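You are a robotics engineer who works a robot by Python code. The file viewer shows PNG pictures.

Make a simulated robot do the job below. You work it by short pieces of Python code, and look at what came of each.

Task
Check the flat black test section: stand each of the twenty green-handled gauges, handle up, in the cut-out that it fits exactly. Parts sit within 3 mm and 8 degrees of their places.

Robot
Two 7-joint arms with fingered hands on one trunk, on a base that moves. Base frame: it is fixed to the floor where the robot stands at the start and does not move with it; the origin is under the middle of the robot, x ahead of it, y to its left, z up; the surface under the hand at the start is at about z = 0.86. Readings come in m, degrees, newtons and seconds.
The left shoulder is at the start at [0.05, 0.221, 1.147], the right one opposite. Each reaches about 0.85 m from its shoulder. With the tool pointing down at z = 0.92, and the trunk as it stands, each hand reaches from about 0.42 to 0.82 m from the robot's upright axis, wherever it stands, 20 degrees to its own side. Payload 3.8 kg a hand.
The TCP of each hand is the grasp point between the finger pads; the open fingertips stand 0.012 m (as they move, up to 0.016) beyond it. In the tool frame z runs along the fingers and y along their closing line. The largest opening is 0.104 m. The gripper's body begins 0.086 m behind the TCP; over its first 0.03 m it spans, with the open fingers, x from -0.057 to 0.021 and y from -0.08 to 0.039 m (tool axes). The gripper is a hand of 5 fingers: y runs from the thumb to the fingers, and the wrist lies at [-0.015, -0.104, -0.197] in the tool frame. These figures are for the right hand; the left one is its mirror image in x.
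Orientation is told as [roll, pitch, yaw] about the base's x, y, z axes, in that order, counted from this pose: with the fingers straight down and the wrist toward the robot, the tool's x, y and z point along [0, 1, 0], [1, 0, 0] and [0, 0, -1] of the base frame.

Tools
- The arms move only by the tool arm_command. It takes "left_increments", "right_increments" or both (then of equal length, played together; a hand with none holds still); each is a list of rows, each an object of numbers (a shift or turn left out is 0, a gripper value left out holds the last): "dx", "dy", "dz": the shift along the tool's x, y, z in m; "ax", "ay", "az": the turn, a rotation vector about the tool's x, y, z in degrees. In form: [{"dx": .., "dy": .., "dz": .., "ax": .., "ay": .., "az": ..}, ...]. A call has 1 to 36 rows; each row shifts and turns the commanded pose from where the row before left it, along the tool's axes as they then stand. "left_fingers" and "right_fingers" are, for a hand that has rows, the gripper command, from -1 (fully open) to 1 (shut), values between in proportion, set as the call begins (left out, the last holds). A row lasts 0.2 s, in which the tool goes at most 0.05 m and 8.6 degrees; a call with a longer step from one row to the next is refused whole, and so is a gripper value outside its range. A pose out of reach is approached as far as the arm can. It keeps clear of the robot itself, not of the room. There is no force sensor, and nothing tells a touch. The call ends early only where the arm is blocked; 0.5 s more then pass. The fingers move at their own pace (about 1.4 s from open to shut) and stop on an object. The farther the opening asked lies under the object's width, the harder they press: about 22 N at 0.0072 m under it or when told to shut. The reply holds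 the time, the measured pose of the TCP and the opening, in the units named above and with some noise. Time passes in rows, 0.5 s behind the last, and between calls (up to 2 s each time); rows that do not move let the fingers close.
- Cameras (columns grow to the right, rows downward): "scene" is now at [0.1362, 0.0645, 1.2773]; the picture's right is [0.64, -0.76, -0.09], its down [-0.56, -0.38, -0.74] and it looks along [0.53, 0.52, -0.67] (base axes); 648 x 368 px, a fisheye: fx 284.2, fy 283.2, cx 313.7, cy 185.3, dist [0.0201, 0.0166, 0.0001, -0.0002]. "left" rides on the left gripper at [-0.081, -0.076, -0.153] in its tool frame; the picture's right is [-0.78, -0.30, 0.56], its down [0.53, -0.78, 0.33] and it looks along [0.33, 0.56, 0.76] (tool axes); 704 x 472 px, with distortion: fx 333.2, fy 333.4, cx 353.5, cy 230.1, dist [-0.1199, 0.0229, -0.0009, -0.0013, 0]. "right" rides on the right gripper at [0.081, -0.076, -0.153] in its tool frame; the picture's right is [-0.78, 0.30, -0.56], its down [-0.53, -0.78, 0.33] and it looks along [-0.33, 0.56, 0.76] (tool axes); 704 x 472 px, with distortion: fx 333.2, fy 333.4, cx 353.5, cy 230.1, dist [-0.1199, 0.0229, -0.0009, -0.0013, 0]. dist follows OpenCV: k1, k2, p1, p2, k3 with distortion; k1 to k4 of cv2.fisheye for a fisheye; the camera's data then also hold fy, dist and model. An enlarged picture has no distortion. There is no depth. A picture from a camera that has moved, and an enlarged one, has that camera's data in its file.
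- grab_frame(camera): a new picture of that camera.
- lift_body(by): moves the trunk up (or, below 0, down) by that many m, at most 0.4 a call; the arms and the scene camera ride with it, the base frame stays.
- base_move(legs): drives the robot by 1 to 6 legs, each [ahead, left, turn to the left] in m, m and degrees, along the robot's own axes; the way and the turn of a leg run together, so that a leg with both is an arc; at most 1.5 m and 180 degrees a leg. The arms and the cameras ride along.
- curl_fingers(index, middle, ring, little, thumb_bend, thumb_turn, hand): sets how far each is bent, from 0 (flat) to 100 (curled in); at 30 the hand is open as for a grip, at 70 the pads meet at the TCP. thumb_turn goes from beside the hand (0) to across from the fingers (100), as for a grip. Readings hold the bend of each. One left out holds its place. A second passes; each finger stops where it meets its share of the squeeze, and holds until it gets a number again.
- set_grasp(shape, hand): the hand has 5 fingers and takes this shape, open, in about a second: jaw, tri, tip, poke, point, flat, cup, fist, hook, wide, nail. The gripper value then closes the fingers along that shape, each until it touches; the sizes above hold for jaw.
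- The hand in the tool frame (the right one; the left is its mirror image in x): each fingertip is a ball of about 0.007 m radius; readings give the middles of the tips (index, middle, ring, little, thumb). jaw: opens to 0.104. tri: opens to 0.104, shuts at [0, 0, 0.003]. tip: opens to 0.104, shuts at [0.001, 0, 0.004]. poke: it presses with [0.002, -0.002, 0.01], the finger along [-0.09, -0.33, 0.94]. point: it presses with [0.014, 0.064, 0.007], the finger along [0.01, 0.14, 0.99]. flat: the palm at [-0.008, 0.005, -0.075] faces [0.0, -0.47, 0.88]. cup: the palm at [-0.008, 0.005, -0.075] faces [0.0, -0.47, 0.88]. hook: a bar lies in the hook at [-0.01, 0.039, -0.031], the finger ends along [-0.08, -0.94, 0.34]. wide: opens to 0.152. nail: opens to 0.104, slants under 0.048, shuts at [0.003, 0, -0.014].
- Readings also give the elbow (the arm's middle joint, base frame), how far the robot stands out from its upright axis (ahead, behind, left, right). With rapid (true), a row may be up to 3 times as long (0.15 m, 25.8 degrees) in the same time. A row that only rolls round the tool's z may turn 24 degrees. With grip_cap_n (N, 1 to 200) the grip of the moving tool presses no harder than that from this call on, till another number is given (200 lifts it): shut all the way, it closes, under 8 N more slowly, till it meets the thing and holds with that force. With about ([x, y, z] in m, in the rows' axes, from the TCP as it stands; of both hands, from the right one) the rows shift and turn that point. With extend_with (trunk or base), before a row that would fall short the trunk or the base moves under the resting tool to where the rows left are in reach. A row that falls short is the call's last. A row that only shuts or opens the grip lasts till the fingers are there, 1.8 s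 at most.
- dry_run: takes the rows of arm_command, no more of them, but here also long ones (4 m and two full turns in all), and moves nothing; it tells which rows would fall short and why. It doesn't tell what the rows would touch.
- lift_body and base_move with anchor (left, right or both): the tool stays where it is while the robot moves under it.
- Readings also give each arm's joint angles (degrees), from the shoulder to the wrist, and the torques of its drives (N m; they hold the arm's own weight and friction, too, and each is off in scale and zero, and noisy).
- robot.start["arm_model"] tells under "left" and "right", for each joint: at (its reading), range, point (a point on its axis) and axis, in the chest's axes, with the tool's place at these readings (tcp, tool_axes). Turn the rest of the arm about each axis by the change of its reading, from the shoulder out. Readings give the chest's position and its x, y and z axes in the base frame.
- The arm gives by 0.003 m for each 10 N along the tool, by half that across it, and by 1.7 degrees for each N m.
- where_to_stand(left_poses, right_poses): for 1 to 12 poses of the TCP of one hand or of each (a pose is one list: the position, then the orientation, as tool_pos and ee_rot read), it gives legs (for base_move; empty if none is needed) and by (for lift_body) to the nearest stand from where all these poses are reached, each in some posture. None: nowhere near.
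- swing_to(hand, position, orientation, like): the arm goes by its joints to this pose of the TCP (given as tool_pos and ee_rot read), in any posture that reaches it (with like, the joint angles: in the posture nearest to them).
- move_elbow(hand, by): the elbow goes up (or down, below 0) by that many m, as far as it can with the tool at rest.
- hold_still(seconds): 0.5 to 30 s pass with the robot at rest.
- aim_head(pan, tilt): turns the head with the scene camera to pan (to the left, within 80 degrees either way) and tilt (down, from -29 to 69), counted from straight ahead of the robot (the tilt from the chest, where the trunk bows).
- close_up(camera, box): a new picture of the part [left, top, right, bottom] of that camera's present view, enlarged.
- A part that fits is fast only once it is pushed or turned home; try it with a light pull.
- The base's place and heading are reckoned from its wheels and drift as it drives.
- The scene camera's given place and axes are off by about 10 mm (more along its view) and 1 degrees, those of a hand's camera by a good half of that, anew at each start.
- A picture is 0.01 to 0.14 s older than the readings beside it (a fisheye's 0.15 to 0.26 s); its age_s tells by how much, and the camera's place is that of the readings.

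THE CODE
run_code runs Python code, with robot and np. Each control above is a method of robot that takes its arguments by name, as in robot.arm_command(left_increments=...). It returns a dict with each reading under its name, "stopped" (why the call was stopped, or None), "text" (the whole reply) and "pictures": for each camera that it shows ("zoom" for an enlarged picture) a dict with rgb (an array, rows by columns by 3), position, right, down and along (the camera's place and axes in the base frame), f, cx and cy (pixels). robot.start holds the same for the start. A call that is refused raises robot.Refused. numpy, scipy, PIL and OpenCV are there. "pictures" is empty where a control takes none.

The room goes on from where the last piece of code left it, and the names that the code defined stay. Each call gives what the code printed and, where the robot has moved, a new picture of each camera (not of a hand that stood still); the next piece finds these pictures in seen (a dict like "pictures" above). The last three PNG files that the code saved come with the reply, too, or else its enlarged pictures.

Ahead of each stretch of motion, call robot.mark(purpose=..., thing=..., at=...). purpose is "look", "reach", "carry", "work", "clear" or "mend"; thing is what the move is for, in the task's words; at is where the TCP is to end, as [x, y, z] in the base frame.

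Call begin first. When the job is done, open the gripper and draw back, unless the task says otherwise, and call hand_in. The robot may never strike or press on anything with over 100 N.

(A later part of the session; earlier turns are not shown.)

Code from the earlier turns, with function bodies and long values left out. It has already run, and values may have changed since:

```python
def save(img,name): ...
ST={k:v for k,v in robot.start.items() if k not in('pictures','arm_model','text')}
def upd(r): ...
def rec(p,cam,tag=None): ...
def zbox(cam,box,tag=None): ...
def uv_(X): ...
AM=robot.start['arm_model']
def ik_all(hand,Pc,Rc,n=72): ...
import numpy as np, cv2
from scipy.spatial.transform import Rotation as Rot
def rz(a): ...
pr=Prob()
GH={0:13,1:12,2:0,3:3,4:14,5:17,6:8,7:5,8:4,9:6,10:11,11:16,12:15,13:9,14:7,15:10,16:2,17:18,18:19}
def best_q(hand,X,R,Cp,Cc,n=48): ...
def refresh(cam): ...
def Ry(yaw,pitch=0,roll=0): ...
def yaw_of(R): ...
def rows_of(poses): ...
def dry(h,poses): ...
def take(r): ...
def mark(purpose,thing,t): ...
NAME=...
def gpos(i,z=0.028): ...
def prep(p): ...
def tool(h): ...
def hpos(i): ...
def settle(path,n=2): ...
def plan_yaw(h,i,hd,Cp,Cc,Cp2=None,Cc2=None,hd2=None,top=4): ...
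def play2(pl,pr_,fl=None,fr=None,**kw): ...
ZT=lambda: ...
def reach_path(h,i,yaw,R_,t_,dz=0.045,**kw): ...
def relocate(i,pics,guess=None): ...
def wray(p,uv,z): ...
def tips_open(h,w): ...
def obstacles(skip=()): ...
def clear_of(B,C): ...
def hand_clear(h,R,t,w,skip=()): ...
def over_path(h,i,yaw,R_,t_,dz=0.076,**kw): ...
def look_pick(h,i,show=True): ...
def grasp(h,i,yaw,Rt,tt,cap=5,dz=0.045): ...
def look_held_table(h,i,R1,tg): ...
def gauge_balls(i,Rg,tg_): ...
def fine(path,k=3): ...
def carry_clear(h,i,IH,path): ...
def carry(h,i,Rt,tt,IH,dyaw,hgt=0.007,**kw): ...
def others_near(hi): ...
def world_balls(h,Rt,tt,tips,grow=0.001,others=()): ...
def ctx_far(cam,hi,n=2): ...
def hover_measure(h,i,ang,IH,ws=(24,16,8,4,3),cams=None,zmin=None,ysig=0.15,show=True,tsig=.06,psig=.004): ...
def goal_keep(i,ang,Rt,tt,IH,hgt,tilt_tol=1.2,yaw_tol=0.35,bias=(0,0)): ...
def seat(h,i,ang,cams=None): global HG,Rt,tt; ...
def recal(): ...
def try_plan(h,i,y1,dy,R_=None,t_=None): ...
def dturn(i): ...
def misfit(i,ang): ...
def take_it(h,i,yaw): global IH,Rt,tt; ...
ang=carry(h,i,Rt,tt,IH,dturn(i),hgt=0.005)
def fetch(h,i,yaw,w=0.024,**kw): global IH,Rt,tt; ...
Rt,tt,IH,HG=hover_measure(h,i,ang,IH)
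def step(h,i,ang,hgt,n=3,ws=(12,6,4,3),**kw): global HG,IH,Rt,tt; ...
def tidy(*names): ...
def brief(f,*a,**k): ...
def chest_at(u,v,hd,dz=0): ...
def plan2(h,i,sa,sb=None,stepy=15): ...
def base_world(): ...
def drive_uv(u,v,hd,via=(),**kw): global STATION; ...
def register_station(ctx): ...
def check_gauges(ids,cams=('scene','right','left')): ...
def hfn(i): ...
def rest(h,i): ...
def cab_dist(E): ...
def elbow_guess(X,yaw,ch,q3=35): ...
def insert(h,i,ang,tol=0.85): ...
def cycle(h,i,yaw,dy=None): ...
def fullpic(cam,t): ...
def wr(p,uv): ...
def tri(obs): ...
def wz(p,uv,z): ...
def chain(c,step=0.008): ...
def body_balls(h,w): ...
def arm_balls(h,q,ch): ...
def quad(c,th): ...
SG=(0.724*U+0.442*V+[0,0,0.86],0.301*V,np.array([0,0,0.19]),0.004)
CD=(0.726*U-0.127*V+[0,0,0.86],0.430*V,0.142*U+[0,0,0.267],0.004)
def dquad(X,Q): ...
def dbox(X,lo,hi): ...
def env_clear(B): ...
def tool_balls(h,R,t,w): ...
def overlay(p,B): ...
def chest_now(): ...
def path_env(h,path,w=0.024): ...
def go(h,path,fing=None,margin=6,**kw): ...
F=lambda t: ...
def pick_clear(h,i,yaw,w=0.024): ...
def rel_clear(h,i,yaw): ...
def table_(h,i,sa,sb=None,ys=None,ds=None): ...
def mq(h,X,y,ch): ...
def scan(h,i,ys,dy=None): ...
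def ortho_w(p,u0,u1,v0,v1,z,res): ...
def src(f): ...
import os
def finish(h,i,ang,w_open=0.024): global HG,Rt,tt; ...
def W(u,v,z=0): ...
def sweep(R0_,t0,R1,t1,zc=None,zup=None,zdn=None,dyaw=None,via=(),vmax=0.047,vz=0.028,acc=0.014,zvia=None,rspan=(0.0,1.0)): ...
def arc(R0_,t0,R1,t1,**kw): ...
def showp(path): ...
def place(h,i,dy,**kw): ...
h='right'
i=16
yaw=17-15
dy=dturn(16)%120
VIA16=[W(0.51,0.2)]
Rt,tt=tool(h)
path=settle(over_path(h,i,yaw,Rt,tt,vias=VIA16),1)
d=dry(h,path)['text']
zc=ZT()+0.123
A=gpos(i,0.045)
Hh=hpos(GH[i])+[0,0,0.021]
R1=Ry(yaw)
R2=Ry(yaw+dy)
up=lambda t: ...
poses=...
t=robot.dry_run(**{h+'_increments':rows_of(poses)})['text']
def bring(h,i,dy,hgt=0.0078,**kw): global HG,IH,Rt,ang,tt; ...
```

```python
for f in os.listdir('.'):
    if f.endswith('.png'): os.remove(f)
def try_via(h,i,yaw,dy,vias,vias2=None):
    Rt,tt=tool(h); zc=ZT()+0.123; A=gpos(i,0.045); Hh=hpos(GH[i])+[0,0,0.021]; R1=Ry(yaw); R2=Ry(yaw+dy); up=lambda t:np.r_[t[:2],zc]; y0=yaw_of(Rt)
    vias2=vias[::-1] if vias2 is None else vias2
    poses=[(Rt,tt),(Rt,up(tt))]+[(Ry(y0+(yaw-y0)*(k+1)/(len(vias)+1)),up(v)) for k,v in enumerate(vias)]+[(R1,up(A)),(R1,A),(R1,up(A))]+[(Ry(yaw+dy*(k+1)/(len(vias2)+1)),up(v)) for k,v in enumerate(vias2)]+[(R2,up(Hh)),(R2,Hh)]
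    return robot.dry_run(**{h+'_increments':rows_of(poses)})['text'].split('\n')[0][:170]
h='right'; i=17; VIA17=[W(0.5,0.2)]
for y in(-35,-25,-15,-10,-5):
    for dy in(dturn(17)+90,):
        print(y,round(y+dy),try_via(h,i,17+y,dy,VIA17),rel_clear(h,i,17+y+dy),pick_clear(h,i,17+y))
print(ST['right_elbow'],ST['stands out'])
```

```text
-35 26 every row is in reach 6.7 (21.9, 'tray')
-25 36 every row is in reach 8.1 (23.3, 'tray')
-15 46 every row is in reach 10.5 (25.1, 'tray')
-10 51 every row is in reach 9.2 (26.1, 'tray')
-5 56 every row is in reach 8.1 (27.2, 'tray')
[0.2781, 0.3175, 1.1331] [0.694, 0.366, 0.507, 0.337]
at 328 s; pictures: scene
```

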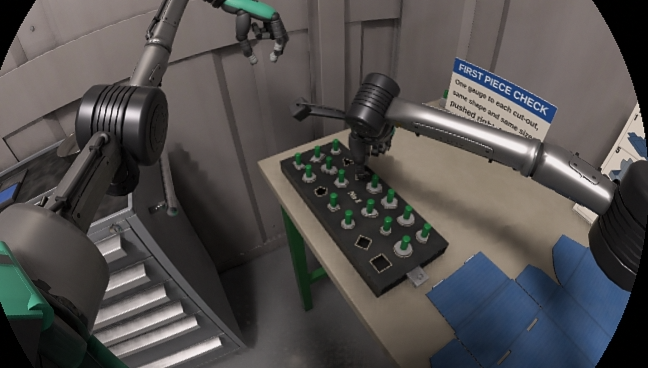

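```python
dy=dturn(17)+90
Rt,tt=tool(h); path=settle(over_path(h,i,17-15,Rt,tt,vias=VIA17),1)
print(path_env(h,path)); showp(path); d=dry(h,path)['text']; print(d[:160])
if d.startswith('every'): fetch(h,i,17-15,vias=VIA17); print(ST['right_elbow'])
```

```text
{'sign': 236.0, 'card': 181.5, 'box': 103.3, 'wall': 386.2, 'cab': 296.1, 'table': 39.4, 'tray': 51.3}
25 [(0.33, 0.63, 0.91, 49), (0.33, 0.63, 0.92, 49), (0.33, 0.63, 0.94, 49), (0.33, 0.62, 0.96, 49), (0.35, 0.58, 0.96, 47), (0.37, 0.54, 0.96, 45), (0.39, 0.5, 0.96, 42), (0.41, 0.46, 0.96, 38), (0.43, 0.42, 0.96, 34), (0.45, 0.37, 0.96, 30), (0.46, 0.33, 0.96, 26), (0.48, 0.29, 0.96, 21), (0.49, 0.25, 0.96, 17), (0.5, 0.2, 0.96, 12), (0.51, 0.16, 0.96, 8), (0.51, 0.11, 0.96, 4), (0.52, 0.07, 0.96, -1), (0.52, 0.02, 0.96, -4), (0.53, -0.02, 0.96, -8), (0.53, -0.07, 0.96, -11), (0.53, -0.11, 0.96, -13), (0.53, -0.14, 0.96, -14), (0.53, -0.16, 0.96, -15), (0.53, -0.16, 0.94, -15), (0.53, -0.16, 0.94, -15), (0.53, -0.16, 0.94, -15)]
every row is in reach
right fingertips at the last pose, as now bent (base frame): [[0.576, 0.004, 0.932], [0.576, -0.013, 0.932], [0.552, -0.03, 0.993], [0.55,
reach gauge 17 clearance on the way 5.4 (g16), at the grasp 555.0 (g12)
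  right 25 rows t=333.9 stop=None err [ 4.3  3.4 -1.2] w 0.0244 q [ 101.  142.  -94.  130. -120.   64. -131.]
  handle in tool frame [-3.7 -2.  32.7] view [-1.2 -1.  -0.4 -1.3  1.8 -0.5] rms 0.91 139 / 147
  right 4 rows t=335.3 stop=None err [ 1.5 -1.2  0.8] w 0.0244 q [ 101.  142.  -99.  129. -125.   60. -129.]
  shut t 336.6 0.0047 [[0.0088, 0.007, 0.0041], [-0.0082, 0.0077, 0.0038]] [0.0013, -0.0126, 0.0029] [69.0, 70.0, 96.0, 98.0, 66.0, 100.0]
  moved by grip [-1.5  0.   0.2] [1.  0.4 1.3] handle in tool [-0.2 -0.6  3.8] rms 0.61 96 / 108
[0.1955, -0.2371, 1.1315]
at 337 s; pictures: scene, right, p.png
```

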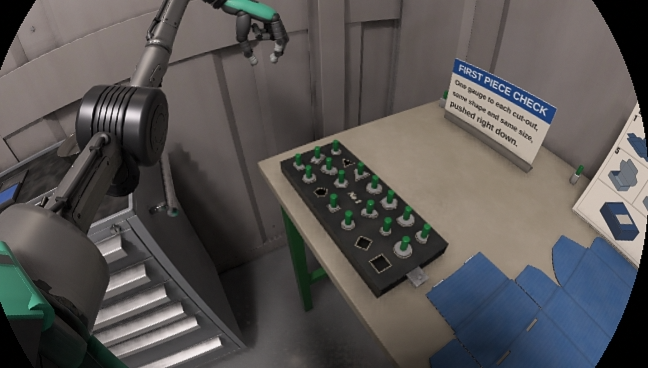

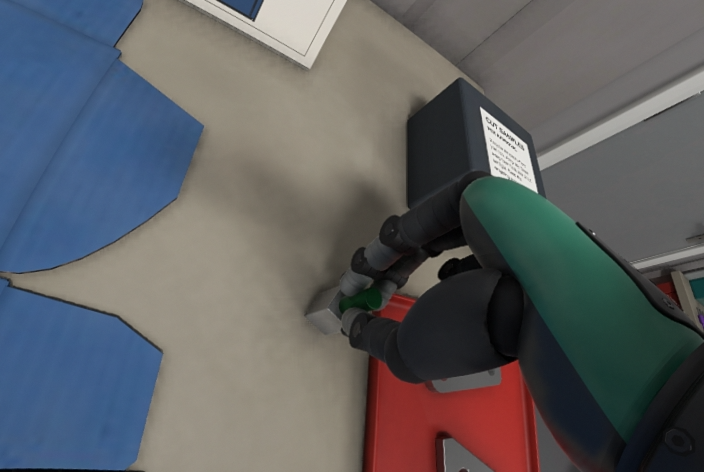

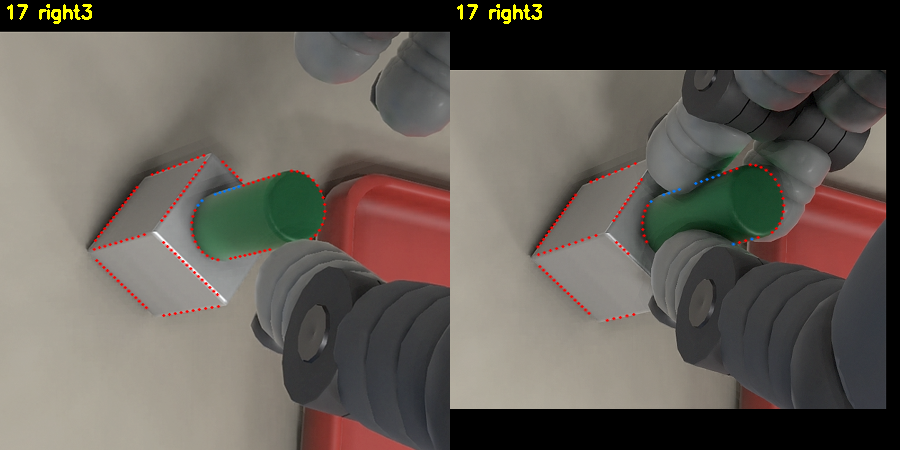

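```python
os.remove('p.png')
bring('right',17,dy,vias=[W(0.49,0.2)])
```

```text
carry: yaw 2 -> 62, clearance 20.5 mm to gauge 1
  right 25 rows t=342.6 stop=None err [-0.4 -4.9  2. ] w 0.0038 q [  97.   13.  -90.  114. -130.   94.  -86.]
  reg 0.16 [861, 221, 229] pred [-1.92 -4.09  9.06  0.13  0.25 -0.2 ]
  MEAS [-0.85 -3.14  8.2   1.37  0.32 -0.66] sd [0.03 0.02 0.05] [0.1 0.1 0.1] rms 0.89 [(89, 106), (44, 44), (65, 74)]
  misfit 3.13
at 343 s; pictures: scene, right, a.png
```

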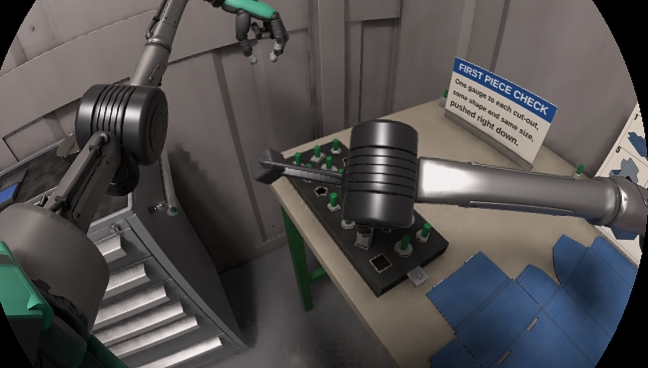

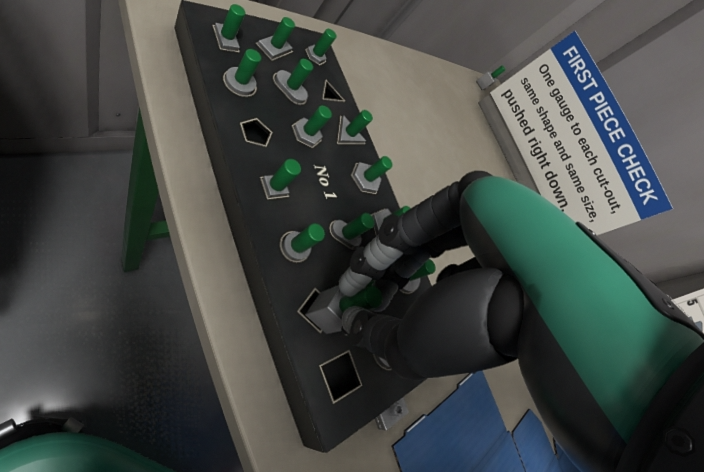

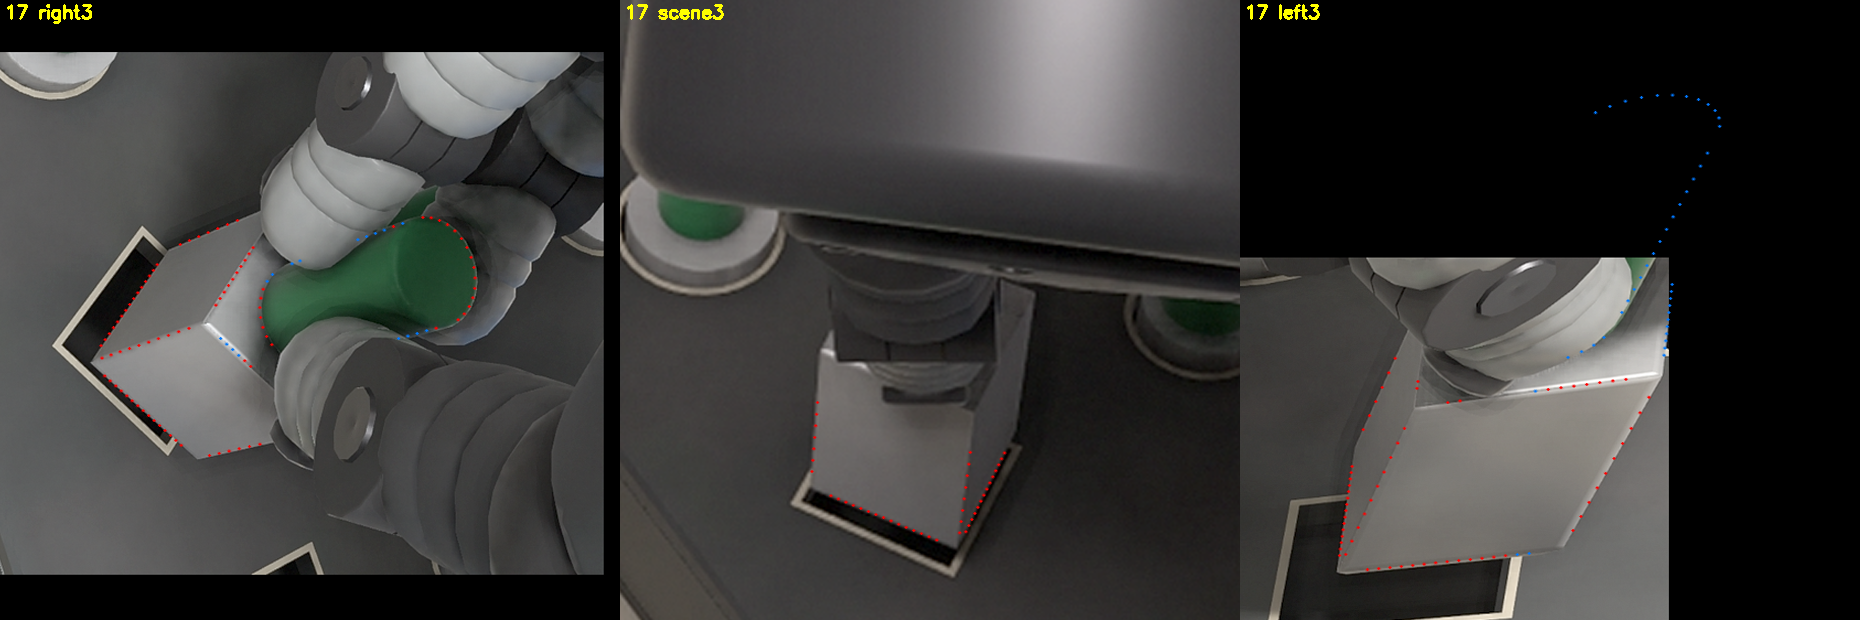

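```python
brief(rest,'right',17)
```

```text
MEAS [ 0.1  -0.15  3.27  0.03  0.34 -0.72]   0.88
  MEAS [ 0.   -0.15 -1.68 -1.34  0.6  -1.32]   0.95
  release opening 0.024 clearance (np.float64(0.010104861809430547), 10)
  SEAT 17 [ -0.21  -0.14 -23.82  -0.06   0.03  -0.16] [(66, 89), (0, 0), (71, 87)] t 348.1
  q [94.2, 13.7, -93.1, 112.5, -132.4, 90.2, -85.6]
at 348 s; pictures: scene, right, sum.png
```

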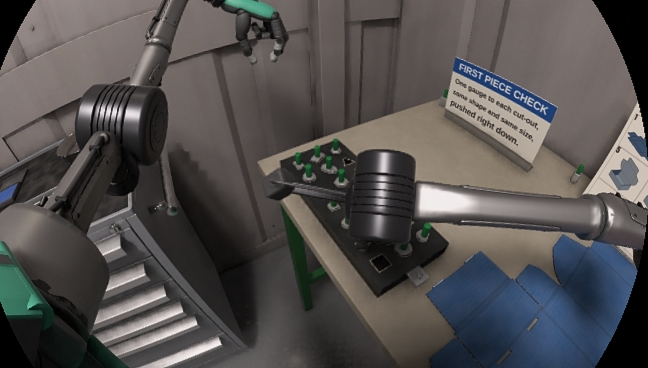

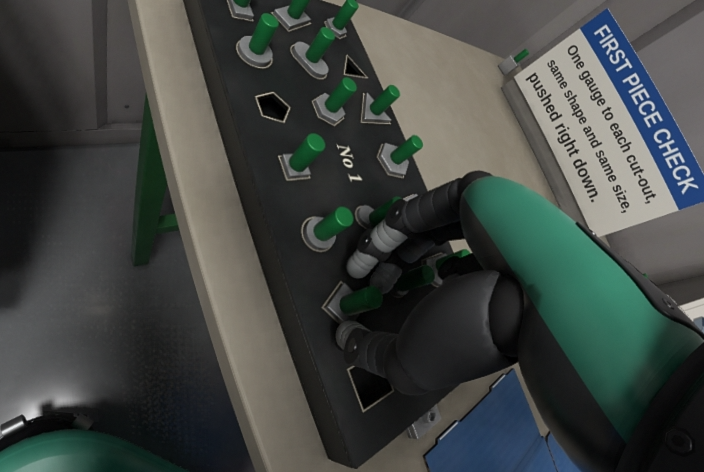

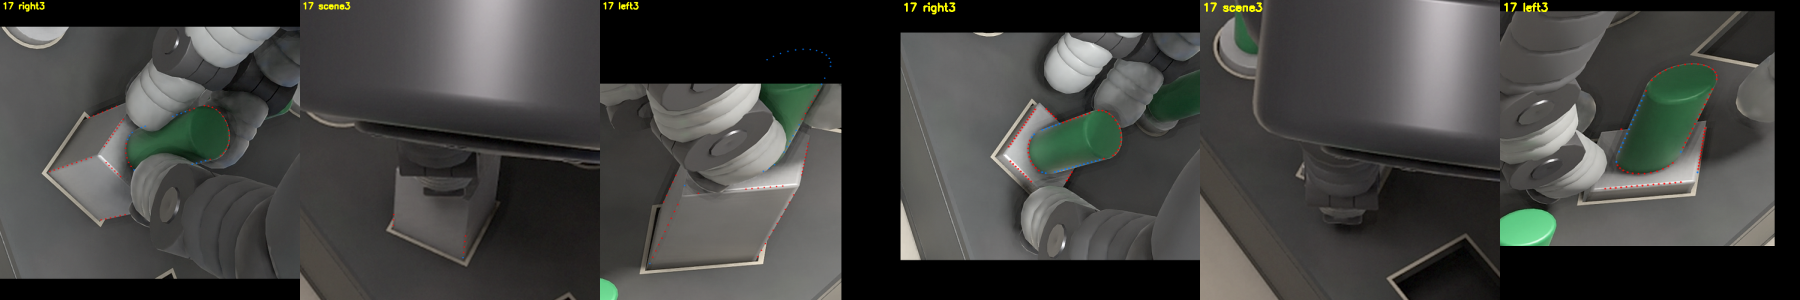

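```python
for f in os.listdir('.'):
    if f.endswith('.png'): os.remove(f)
for c in ('scene','left','right'): refresh(c)
a=zbox('scene',[420,40,648,220]); save(a['rgb'],'z1.png')
b=zbox('left',[240,0,440,134]); save(b['rgb'],'z2.png')
c=zbox('right',[470,0,704,160]); save(c['rgb'],'z3.png')
print(uv_(a['position']),uv_(b['position']),uv_(c['position']))
print('sign quad',uv_(np.array(SG)) if np.array(SG).shape[-1]==3 else SG); print('card',uv_(np.array(CD)))
```

```text
[[0.0672 0.2749 1.2726]] [[0.1328 0.7681 1.2537]] [[0.1275 0.4912 1.0634]]
Traceback (most recent call last):
  File "code111", line 8, in <module>
    print('sign quad',uv_(np.array(SG)) if np.array(SG).shape[-1]==3 else SG); print('card',uv_(np.array(CD)))
                                           ~~~~~~~~^^^^
ValueError: setting an array element with a sequence. The requested array has an inhomogeneous shape after 1 dimensions. The detected shape was (4,) + inhomogeneous part.
at 348 s; pictures: z1.png, z2.png, z3.png
```

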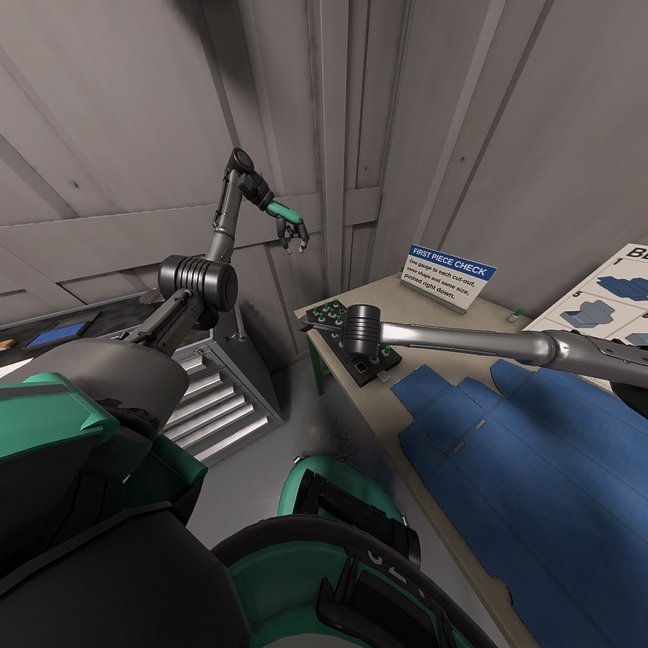

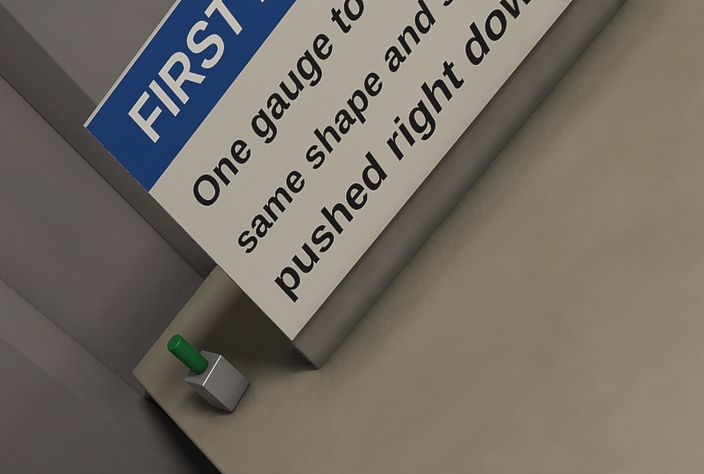

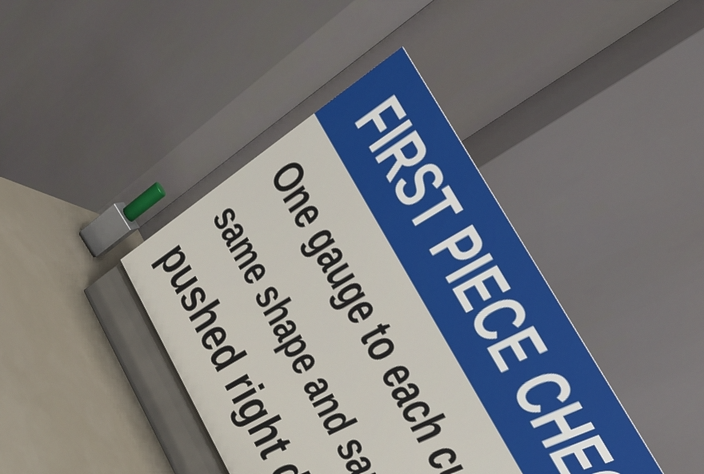

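```python
import time
for f in os.listdir('.'):
    if f.endswith('.png'): os.remove(f)
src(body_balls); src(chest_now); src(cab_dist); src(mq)
print(SG,CD)
for i in(12,18):
    print(i,uv_(gpos(i))[0],dturn(i),[(y,pick_clear('left',i,17+y)) for y in range(-45,46,5)])
    print('  rel',[(y,rel_clear('left',i,17+y)) for y in range(-30,111,10)])
t0=time.time(); print(mq('left',gpos(12,0.045),10,chest_at(-0.01,0.25,-20)),time.time()-t0)
print(ST['left_joint angles'],ST['left_tool_pos'],ST['left_ee_rot'],ST['left_elbow'],ST['trunk travel left (down, up)'],AM['left']['range'])
```

```text
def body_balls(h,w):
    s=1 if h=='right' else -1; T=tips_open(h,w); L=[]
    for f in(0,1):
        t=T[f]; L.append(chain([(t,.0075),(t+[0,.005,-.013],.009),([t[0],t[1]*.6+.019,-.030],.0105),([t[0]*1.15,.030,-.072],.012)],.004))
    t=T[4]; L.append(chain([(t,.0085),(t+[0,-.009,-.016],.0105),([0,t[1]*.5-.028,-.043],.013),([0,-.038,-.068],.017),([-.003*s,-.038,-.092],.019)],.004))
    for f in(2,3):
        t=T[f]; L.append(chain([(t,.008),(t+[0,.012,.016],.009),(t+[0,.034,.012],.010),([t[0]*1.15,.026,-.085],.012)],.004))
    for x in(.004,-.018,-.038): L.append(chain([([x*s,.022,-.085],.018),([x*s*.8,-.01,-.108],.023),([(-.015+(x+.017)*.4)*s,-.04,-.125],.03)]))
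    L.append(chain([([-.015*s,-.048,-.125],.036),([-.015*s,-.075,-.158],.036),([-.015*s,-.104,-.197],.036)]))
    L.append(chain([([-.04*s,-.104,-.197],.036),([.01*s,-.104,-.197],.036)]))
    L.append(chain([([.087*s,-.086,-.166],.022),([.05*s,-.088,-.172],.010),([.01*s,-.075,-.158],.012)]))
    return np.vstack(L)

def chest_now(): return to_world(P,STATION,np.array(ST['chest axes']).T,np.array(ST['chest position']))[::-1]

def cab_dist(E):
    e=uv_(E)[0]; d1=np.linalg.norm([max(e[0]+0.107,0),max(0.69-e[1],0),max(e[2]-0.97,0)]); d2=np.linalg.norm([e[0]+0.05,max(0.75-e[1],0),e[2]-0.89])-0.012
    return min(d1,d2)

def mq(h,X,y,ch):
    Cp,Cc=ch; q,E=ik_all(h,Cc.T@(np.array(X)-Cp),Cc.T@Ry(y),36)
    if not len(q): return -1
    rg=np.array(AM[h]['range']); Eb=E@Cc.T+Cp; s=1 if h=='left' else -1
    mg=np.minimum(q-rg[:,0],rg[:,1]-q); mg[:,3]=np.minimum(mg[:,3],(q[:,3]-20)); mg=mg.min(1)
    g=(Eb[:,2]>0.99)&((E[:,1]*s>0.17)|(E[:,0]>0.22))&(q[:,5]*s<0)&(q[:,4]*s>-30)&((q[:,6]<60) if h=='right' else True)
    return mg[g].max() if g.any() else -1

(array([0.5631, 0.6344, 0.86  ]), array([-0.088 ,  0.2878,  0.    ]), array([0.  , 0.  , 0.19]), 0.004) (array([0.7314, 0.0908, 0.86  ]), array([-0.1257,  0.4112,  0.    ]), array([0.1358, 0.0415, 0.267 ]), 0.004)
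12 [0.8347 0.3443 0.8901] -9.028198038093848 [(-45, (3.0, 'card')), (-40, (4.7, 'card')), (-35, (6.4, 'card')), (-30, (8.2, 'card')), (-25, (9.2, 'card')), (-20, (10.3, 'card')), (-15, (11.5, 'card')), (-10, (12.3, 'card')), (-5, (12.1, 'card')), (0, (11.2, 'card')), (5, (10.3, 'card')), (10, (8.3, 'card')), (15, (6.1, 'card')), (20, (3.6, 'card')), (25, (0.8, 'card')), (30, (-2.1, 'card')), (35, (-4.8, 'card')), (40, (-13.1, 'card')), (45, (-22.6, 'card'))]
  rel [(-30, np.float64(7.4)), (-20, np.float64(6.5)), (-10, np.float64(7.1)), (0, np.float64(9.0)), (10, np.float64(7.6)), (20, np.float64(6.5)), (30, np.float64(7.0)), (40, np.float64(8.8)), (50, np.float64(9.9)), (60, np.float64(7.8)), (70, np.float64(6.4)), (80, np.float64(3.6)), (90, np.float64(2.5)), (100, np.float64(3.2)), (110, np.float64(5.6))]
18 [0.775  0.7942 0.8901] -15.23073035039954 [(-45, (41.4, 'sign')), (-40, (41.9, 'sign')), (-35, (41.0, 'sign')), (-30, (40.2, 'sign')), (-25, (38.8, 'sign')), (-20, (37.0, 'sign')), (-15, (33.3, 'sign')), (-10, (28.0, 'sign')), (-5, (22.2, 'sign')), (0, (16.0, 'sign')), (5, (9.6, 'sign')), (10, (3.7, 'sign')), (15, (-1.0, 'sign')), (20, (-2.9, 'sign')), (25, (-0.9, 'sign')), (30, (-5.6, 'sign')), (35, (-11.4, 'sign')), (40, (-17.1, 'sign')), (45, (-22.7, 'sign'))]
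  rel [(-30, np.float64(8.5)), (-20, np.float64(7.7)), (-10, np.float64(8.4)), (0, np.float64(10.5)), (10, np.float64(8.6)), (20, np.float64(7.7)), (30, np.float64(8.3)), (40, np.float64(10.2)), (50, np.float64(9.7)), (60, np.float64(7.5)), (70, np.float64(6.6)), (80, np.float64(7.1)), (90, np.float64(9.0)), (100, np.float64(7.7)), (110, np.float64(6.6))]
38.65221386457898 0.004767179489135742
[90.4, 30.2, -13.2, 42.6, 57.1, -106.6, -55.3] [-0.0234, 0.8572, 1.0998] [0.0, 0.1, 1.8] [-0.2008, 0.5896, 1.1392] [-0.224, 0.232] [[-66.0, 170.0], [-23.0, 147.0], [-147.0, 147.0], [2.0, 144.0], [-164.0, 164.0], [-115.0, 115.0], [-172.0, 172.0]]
at 348 s; pictures: none, as the robot has not moved
```

```python
def opt(h,X,y,st,dz=0):
    ch=chest_at(*st,dz); q,m=best_q(h,X,Ry(17+y),*ch)
    return q,m
res=[]
for hd in range(-30,31,10):
    row=[]
    for v in (0.0,0.05,0.1,0.15,0.2,0.25,0.3,0.35):
        st=(-0.015,v,hd); ch=chest_at(*st)
        a=min(mq('left',gpos(12,0.045),17-8,ch),mq('left',gpos(12,0.125),17-8,ch))
        Hh=hpos(15)+[0,0,0.021]; b=min(mq('left',Hh,17+55,ch),mq('left',Hh+[0,0,0.08],17+55,ch)); c=min(mq('left',Hh,17-17,ch),mq('left',Hh+[0,0,0.08],17-17,ch))
        row.append('%3d/%3d/%3d'%(a,b,c))
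    print(hd,' '.join(row))
```

```text
-30  13/ 11/  4  27/ -1/  5  36/ -1/  9  41/ -1/ -1  44/ -1/ -1  46/ -1/ -1  45/ -1/ -1  43/ -1/ -1
-20   4/ 15/  7  20/ 13/  7  29/  9/  9  33/ -1/ 12  36/ -1/ -1  36/ -1/ -1  34/ -1/ -1  29/ -1/ -1
-10  -1/ 15/  8   0/ 14/ 10  13/  6/ 13  18/ -1/  8  20/ -1/ 11  18/ -1/  0  13/ -1/ -1  -1/ -1/ -1
0  -1/ 16/ 12  -1/  9/ 12  -1/  3/ 13  -1/ -1/ 12  -1/ -1/  6  -1/ -1/ -1  -1/ -1/ -1  -1/ -1/ -1
10  -1/ 16/ 18  -1/ 11/ 17  -1/  2/ 16  -1/ -1/ 14  -1/ -1/  5  -1/ -1/ -1  -1/ -1/ -1  -1/ -1/ -1
20  -1/ 21/ 24  -1/ 13/ 24  -1/  4/ 19  -1/ -1/ 15  -1/ -1/  5  -1/ -1/ -1  -1/ -1/ -1  -1/ -1/ -1
30  -1/ 26/ 39  -1/ 16/ 35  -1/  8/ 28  -1/  0/ 18  -1/ -1/  9  -1/ -1/  0  -1/ -1/ -1  -1/ -1/ -1
at 348 s; pictures: none, as the robot has not moved
```

```python
np.set_printoptions(linewidth=200,suppress=True)
def postures(h,X,y,st,dz=0,n=72,q3s=(0,20,40,60,80,100)):
    Cp,Cc=chest_at(*st,dz); q,E=ik_all(h,Cc.T@(np.array(X)-Cp),Cc.T@Ry(17+y),n); s=1 if h=='left' else -1
    g=(q[:,5]*s<0)&(q[:,4]*s>-20); q=q[g]; E=E[g]@Cc.T+Cp
    if not len(q): print('   none'); return
    done=set()
    for a in q3s:
        k=np.abs(q[:,2]*s-a).argmin()
        if k in done: continue
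        done.add(k); print('   ',q[k].round(),uv_(E[k])[0].round(2),'cab %.2f'%cab_dist(E[k]))
Hh=hpos(15)+[0,0,0.021]
for st in[(-0.04,0.05,30),(-0.04,0.1,40),(-0.1,0.1,30),(-0.03,0.15,57)]:
    for y in(55,-17):
        print(st,y); postures('left',Hh,y,st)
print('pick'); postures('left',gpos(12,0.045),-8,(-0.015,0.2,-20))
```

```text
(-0.04, 0.05, 30) 55
    [  0.  36.  34. 124.  23. -98.  29.] [-0.09  0.46  0.92] cab 0.23
    [  21.   10.   40.  124.   -2. -104.   -0.] [0.03 0.36 0.87] cab 0.35
    [-58.  70.  64. 124.  49. -73.  62.] [-0.17  0.54  1.1 ] cab 0.20
(-0.04, 0.05, 30) -17
    [  0.  47.  42. 102.  75. -94. -41.] [-0.09  0.5   0.96] cab 0.19
    [-48.  69.  60. 102. 102. -65. -41.] [-0.16  0.54  1.09] cab 0.19
    [-59.  71.  67. 102. 106. -62. -42.] [-0.16  0.54  1.11] cab 0.20
(-0.04, 0.1, 40) 55
    [ -6. 108.   0. 126.  56. -60.  87.] [-0.14  0.6   1.23] cab 0.27
    [  22.    7.   19.  126.   -6. -105.    9.] [-0.01  0.4   0.87] cab 0.31
    [  27.   -6.   25.  126.  -17. -102.   -4.] [0.04 0.35 0.88] cab 0.37
(-0.04, 0.1, 40) -17
    [  2. 112. -14. 108. 136. -34. -48.] [-0.15  0.59  1.24] cab 0.29
    [ 16.  41.  20. 108.  68. -95. -35.] [-0.1   0.53  0.94] cab 0.16
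    [-36.  86.  40. 108. 104. -54. -32.] [-0.18  0.6   1.13] cab 0.18
(-0.1, 0.1, 30) 55
    [  1. 123. -15. 123.  61. -49.  97.] [-0.11  0.58  1.29] cab 0.34
    [  14.   28.   20.  123.   10. -104.   30.] [-0.08  0.48  0.9 ] cab 0.21
    [  28.   -1.   31.  123.  -17. -102.    0.] [0.02 0.37 0.88] cab 0.35
    [-49.  84.  52. 123.  49. -76.  76.] [-0.16  0.61  1.13] cab 0.17
(-0.1, 0.1, 30) -17
    [ -0.  57.  28. 105.  79. -81. -29.] [-0.15  0.57  0.99] cab 0.12
    [-28.  74.  40. 105.  95. -62. -28.] [-0.18  0.6   1.08] cab 0.14
    [-58.  80.  63. 105. 102. -55. -29.] [-0.18  0.61  1.12] cab 0.17
(-0.03, 0.15, 57) 55
    [  26.   -8.   -3.  121.  -18. -102.    8.] [-0.01  0.4   0.88] cab 0.31
    [-33. 146.  26. 121.  65. -46. 105.] [-0.09  0.59  1.32] cab 0.36
    [-42. 135.  38. 121.  61. -57.  98.] [-0.12  0.62  1.27] cab 0.31
    [-58. 125.  57. 121.  56. -67.  91.] [-0.14  0.64  1.21] cab 0.24
    [-65. 123.  65. 121.  54. -71.  88.] [-0.14  0.64  1.19] cab 0.22
(-0.03, 0.15, 57) -17
    [  35.   16.    1.  105.   49. -105.  -38.] [-0.07  0.52  0.91] cab 0.18
    [-35. 136.  21. 105. 156. -25. -55.] [-0.13  0.61  1.29] cab 0.33
    [-48. 122.  43. 105. 123. -35. -32.] [-0.17  0.63  1.22] cab 0.26
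    [-62. 117.  60. 105. 112. -42. -27.] [-0.18  0.64  1.18] cab 0.22
pick
    [ 53.  48.  -2.  56.  33. -71.   4.] [0.42 0.42 1.03] cab 0.57
    [ 55.  36.  19.  56.  13. -75.  -7.] [0.42 0.38 1.01] cab 0.60
    [ 64.  23.  41.  56. -10. -75. -20.] [0.42 0.31 1.02] cab 0.64
    [-63. 114.  50.  56.  96. -41.  21.] [0.43 0.47 1.17] cab 0.61
at 348 s; pictures: none, as the robot has not moved
```

```python
def st_now():
    x,y,hh=base_world(); a=uv_([x,y,0])[0]; return (float(a[0]),float(a[1]),float(hh))
def ride(pose,sa,sb):
    """a pose that rides with the robot from stand sa to stand sb"""
    R,t=pose; Rz_=rz(np.radians(sb[2]-sa[2])); return Rz_@R,W(sb[0],sb[1])+Rz_@(t-W(sa[0],sa[1]))
def rpose(st,x,y,z,yaw,roll=0,pitch=0):
    Rz_=rz(np.radians(st[2])); R=Rz_@rz(np.radians(yaw))@Rot.from_euler('xy',[roll,pitch],degrees=True).as_matrix()@Ry(0)
    return R,W(st[0],st[1])+Rz_@np.array([x,y,z])
CAMT={'right':(np.array([0.081,-0.076,-0.153]),np.array([[-0.78,0.30,-0.56],[-0.53,-0.78,0.33],[-0.33,0.56,0.76]])),'left':(np.array([-0.081,-0.076,-0.153]),np.array([[-0.78,-0.30,0.56],[0.53,-0.78,0.33],[0.33,0.56,0.76]]))}
def sees(h,pose,X):
    R,t=pose; c,A=CAMT[h]; d=A@(R.T@(X-t)-c); x,y=d[:2]/d[2]; r2=x*x+y*y; k=1-0.1199*r2+0.0229*r2*r2
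    return (round(353.5+333*x*k),round(230+333*y*k),round(float(np.linalg.norm(d)),2)) if d[2]>0 else None
S0=st_now(); A12=(-0.025,0.14,-25); B15=(-0.045,0.05,28); B19=(-0.2,0.05,30); B1=(-0.04,0.12,25)
print(S0, [mq('left',gpos(12,z),17-8,chest_at(*A12)) for z in(0.045,0.2)])
for pk in[(0.42,-0.17,1.08,25,45),(0.48,-0.05,1.08,35,45),(0.48,-0.05,1.08,45,35),(0.48,0.0,1.08,50,30),(0.5,-0.05,1.08,55,35)]:
    p0=rpose(S0,*pk); Rt,tt=tool('right'); up=(Rt,tt+[0,0,0.07])
    print(pk,robot.dry_run(right_increments=rows_of([(Rt,tt),up,p0]))['text'].split('\n')[0][:150],[sees('right',rpose(B,*pk),hpos(k)) for B,k in((B15,15),(B19,19),(B1,1))],uv_(rpose(B15,*pk)[1])[0].round(2))
```

```text
(-0.025742082797304784, 0.1483046046212459, 56.96082767790158) [np.float64(32.742952403107836), np.float64(27.47252014377989)]
(0.42, -0.17, 1.08, 25, 45) every row is in reach [(123, 164, 0.85), (224, 164, 0.66), (147, 151, 0.84)] [ 0.4  -0.04  1.08]
(0.48, -0.05, 1.08, 35, 45) every row is in reach [(158, 171, 0.75), (264, 192, 0.56), (184, 160, 0.73)] [0.44 0.09 1.08]
(0.48, -0.05, 1.08, 45, 35) every row is in reach [(171, 109, 0.74), (274, 157, 0.55), (200, 104, 0.72)] [0.44 0.09 1.08]
(0.48, 0.0, 1.08, 50, 30) every row is in reach [(185, 96, 0.69), (290, 164, 0.51), (216, 94, 0.67)] [0.43 0.14 1.08]
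(0.5, -0.05, 1.08, 55, 35) right hand would fall short: row 2 (row 2: joint 7 at its end (1 is at the shoulder); short by 0.004 m and 1.0 degrees; another posture of the arm rea [(210, 94, 0.74), (298, 152, 0.55), (238, 92, 0.73)] [0.46 0.1  1.08]
at 348 s; pictures: scene
```

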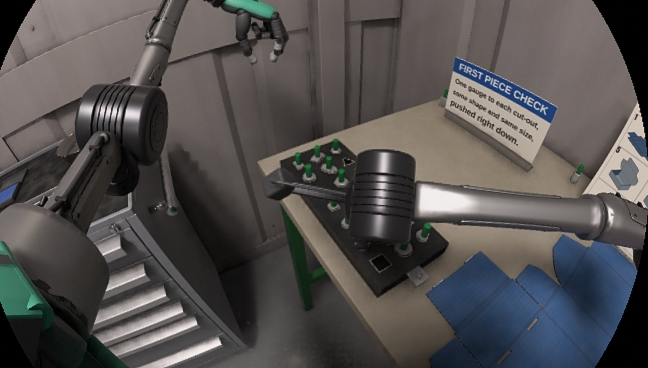

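```python
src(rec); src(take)
found={}
def walk(o,d=0):
    if isinstance(o,dict):
        if 'rgb' in o and 'along' in o: found[id(o)]=o; return
        if d<3:
            for v in o.values(): walk(v,d+1)
    elif isinstance(o,(list,tuple)) and d<3:
        for v in o: walk(v,d+1)
for k,v in list(globals().items()):
    if k not in('found',) and isinstance(v,(dict,list,tuple)): walk(v)
L=[p for p in found.values() if p['f']<400]
print(len(found),len(L))
seen_=set()
for p in L:
    a=np.array(p['along']); key=(p.get('cam'),round(np.degrees(np.arctan2(a[1],a[0]))/10)*10,p.get('station'))
    if key in seen_: continue
    seen_.add(key); print(key,p.get('st',{}).get('t'),np.round(p['position'],2),a.round(2))
```

```text
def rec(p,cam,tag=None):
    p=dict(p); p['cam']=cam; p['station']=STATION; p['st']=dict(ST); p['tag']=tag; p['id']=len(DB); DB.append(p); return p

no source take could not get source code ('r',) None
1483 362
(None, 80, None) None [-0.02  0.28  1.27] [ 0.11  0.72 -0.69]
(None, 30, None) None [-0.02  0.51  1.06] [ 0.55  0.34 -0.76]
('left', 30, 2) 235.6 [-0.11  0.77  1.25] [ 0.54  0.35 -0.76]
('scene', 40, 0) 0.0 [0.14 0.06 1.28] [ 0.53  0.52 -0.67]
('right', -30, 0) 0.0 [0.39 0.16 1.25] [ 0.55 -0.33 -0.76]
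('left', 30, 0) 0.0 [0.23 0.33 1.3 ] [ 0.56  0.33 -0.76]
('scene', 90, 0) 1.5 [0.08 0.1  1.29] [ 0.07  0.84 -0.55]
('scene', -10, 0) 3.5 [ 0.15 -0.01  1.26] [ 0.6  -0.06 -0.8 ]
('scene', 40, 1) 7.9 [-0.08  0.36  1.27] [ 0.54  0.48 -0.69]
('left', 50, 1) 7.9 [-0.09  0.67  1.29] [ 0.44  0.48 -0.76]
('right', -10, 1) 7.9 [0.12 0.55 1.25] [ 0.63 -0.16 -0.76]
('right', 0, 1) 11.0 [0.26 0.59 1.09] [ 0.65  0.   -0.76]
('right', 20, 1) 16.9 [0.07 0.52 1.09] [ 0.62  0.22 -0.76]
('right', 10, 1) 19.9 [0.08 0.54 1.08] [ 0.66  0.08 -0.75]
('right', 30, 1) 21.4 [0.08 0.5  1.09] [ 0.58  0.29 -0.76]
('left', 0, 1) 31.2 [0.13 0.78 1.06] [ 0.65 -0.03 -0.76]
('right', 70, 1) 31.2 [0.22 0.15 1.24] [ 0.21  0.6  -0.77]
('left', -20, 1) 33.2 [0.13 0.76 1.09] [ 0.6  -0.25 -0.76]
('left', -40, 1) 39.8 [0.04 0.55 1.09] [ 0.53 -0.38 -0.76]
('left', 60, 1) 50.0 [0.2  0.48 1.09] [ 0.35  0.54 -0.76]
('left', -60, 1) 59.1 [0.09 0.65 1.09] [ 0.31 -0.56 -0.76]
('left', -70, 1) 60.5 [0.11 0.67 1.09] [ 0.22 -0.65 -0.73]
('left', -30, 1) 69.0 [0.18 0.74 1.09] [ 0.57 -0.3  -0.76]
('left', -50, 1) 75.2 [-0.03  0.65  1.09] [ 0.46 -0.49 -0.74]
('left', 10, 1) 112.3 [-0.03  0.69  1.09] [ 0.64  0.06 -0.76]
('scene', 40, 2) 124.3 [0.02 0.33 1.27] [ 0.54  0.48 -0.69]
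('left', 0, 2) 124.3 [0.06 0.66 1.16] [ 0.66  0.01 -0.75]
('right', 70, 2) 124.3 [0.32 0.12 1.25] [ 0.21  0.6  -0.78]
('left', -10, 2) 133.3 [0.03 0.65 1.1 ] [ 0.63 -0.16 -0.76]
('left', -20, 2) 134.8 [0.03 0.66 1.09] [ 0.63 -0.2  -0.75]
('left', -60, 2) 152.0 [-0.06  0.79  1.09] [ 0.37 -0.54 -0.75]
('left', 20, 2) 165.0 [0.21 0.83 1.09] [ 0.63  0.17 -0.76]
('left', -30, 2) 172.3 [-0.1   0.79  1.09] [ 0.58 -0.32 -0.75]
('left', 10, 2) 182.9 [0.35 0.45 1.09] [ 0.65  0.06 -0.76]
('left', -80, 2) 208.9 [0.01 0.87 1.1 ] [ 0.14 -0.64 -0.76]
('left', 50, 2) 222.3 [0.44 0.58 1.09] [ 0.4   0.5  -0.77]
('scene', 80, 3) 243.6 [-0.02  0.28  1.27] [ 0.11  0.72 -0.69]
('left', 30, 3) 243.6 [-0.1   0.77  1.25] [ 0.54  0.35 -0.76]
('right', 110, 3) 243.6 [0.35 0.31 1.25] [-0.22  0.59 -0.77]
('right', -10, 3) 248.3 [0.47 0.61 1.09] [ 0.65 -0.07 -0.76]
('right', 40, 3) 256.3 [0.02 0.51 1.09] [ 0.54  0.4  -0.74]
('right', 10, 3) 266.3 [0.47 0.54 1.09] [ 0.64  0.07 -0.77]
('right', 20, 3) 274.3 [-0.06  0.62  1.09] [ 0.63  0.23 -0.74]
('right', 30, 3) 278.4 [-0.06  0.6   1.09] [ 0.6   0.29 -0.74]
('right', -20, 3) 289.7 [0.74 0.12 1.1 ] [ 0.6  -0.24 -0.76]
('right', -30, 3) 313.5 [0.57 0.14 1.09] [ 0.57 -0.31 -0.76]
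at 348 s; pictures: none, as the robot has not moved
```

```python
a=[p for p in L if p.get('cam')=='scene' and p['st']['t']==3.5][0]; save(cv2.resize(a['rgb'],None,fx=1.6,fy=1.6),'o1.png')
b=[p for p in L if p.get('cam')=='left' and abs(p['st']['t']-60.5)<0.1][0]; save(b['rgb'],'o2.png')
c=[p for p in L if p.get('cam')=='left' and abs(p['st']['t']-208.9)<0.1][0]; save(c['rgb'],'o3.png')
```

```text
at 348 s; pictures: o1.png, o2.png, o3.png
```

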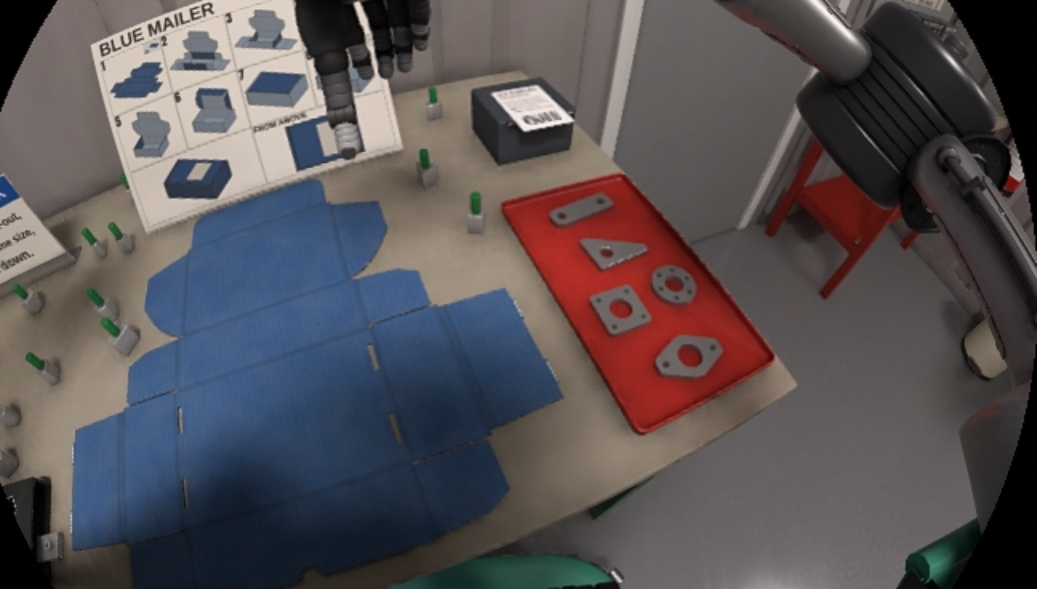

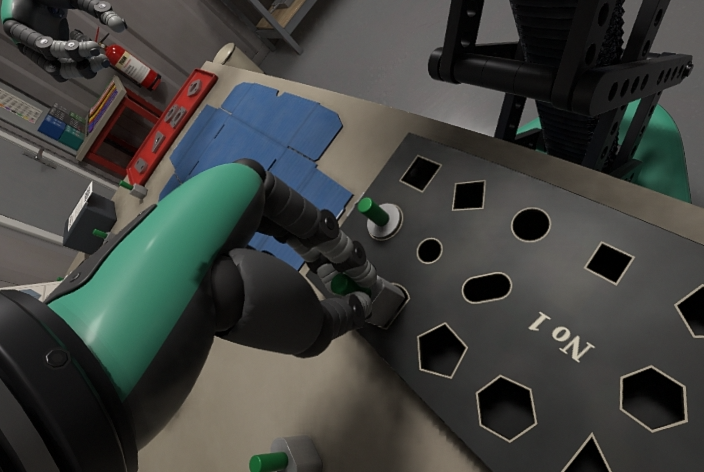

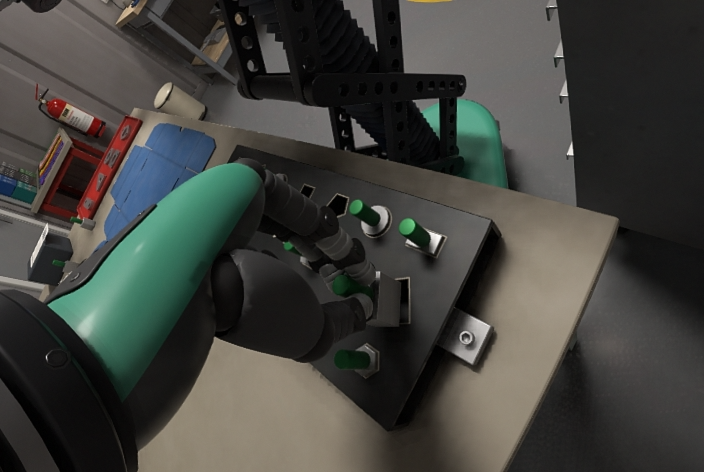

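```python
for f in os.listdir('.'):
    if f.endswith('.png'): os.remove(f)
A12=(-0.03,0.14,-26); B15=(-0.045,0.05,28)
def vdry(h,seq):
    """seq: list of (pose, stand)"""
    S=st_now(); poses=[tool(h)]+[ride(p,s,S) for p,s in seq]
    return robot.dry_run(**{h+'_increments':rows_of(poses)})['text'].split('\n')[0][:260]
def PS(u,v,z,y): return Ry(17+y),W(u,v,z)
g=uv_(gpos(12))[0]; hh=uv_(hpos(15))[0]
for y in(-15,-8,0):
    y2=y+dturn(12)+72
    seq=[(PS(0.66,0.2,1.08,-50),A12),(PS(0.72,0.355,1.02,y),A12),(PS(g[0],g[1],0.94,y),A12),(PS(g[0],g[1],0.907,y),A12),(PS(g[0],g[1],0.97,y),A12),(PS(0.7,0.35,1.0,y),A12),(PS(hh[0],hh[1],1.0,y2),B15),(PS(hh[0],hh[1],0.911,y2),B15)]
    print(y,round(y2),vdry('left',seq),rel_clear('left',12,17+y2))
print(uv_(ride(PS(hh[0],hh[1],1.0,55),B15,A12)[1]))
PARK=(0.48,-0.05,1.08,35,45)
Rt,tt=tool('right'); Rp,tp=rpose(st_now(),*PARK)
path=sweep(Rt,tt,Rp,tp,zc=tp[2],zup=0.985,zdn=tp[2]); showp(path); print(dry('right',path)['text'][:100],path_env('right',path),min(hand_clear('right',R,t,0.024) for R,t in fine(path)))
```

```text
-15 48 every row is in reach 10.5
-8 55 every row is in reach 8.7
0 63 every row is in reach 7.5
[[0.6045 0.2548 1.    ]]
15 [(0.24, 0.49, 0.91, 45), (0.24, 0.49, 0.92, 45), (0.24, 0.49, 0.94, 45), (0.24, 0.49, 0.96, 45), (0.24, 0.49, 0.99, 45), (0.24, 0.49, 1.02, 46), (0.25, 0.49, 1.04, 47), (0.27, 0.48, 1.06, 50), (0.28, 0.47, 1.08, 53), (0.3, 0.46, 1.08, 57), (0.31, 0.45, 1.08, 62), (0.33, 0.45, 1.08, 66), (0.34, 0.44, 1.08, 70), (0.36, 0.43, 1.08, 73), (0.37, 0.42, 1.08, 75), (0.37, 0.42, 1.08, 75)]
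every row is in reach
right fingertips at the last pose, as now bent (base frame): [[0.228, 0.525, 1 {'sign': 246.8, 'card': 306.9, 'box': 556.7, 'wall': 414.9, 'cab': 280.5, 'table': 38.8, 'tray': 531.2} (np.float64(0.006021680820980984), 17)
at 348 s; pictures: scene
```

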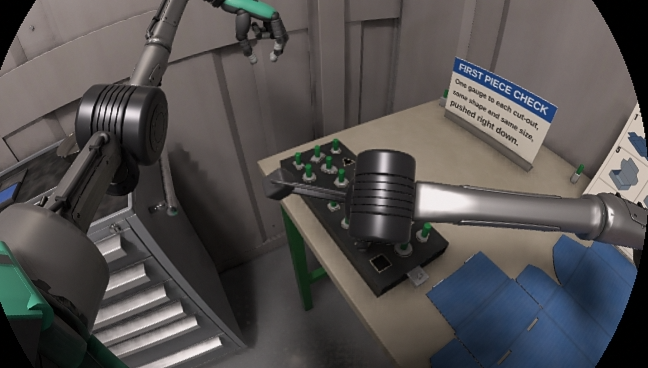

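```python
mark('clear',NAME[17],tp); go('right',path)
print(ST['right_elbow'],ST['stands out'])
mark('reach',NAME[12],ride(tool('left'),st_now(),A12)[1])
r=drive_uv(*A12)
r=upd(robot.aim_head(pan=54,tilt=32)); take(r)
print(st_now(),ST['stands out'],ST['trunk travel left (down, up)'])
```

```text
right 15 rows t=351.6 stop=None err [ 0.1 -1.   1.3] w 0.0231 q [  76.   50.  -51.  103.  -71.   66. -154.]
[0.4274, 0.1021, 1.0853] [0.694, 0.366, 0.507, 0.51]
legs [[-0.0045, -0.0092, -82.96]] -> [-0.0317  0.1417] -24.6 None t 355.4
(-0.03188276687208937, 0.14161820876695996, -24.526546712089196) [0.694, 0.368, 0.507, 0.51] [-0.223, 0.233]
at 357 s; pictures: scene, right, left
```

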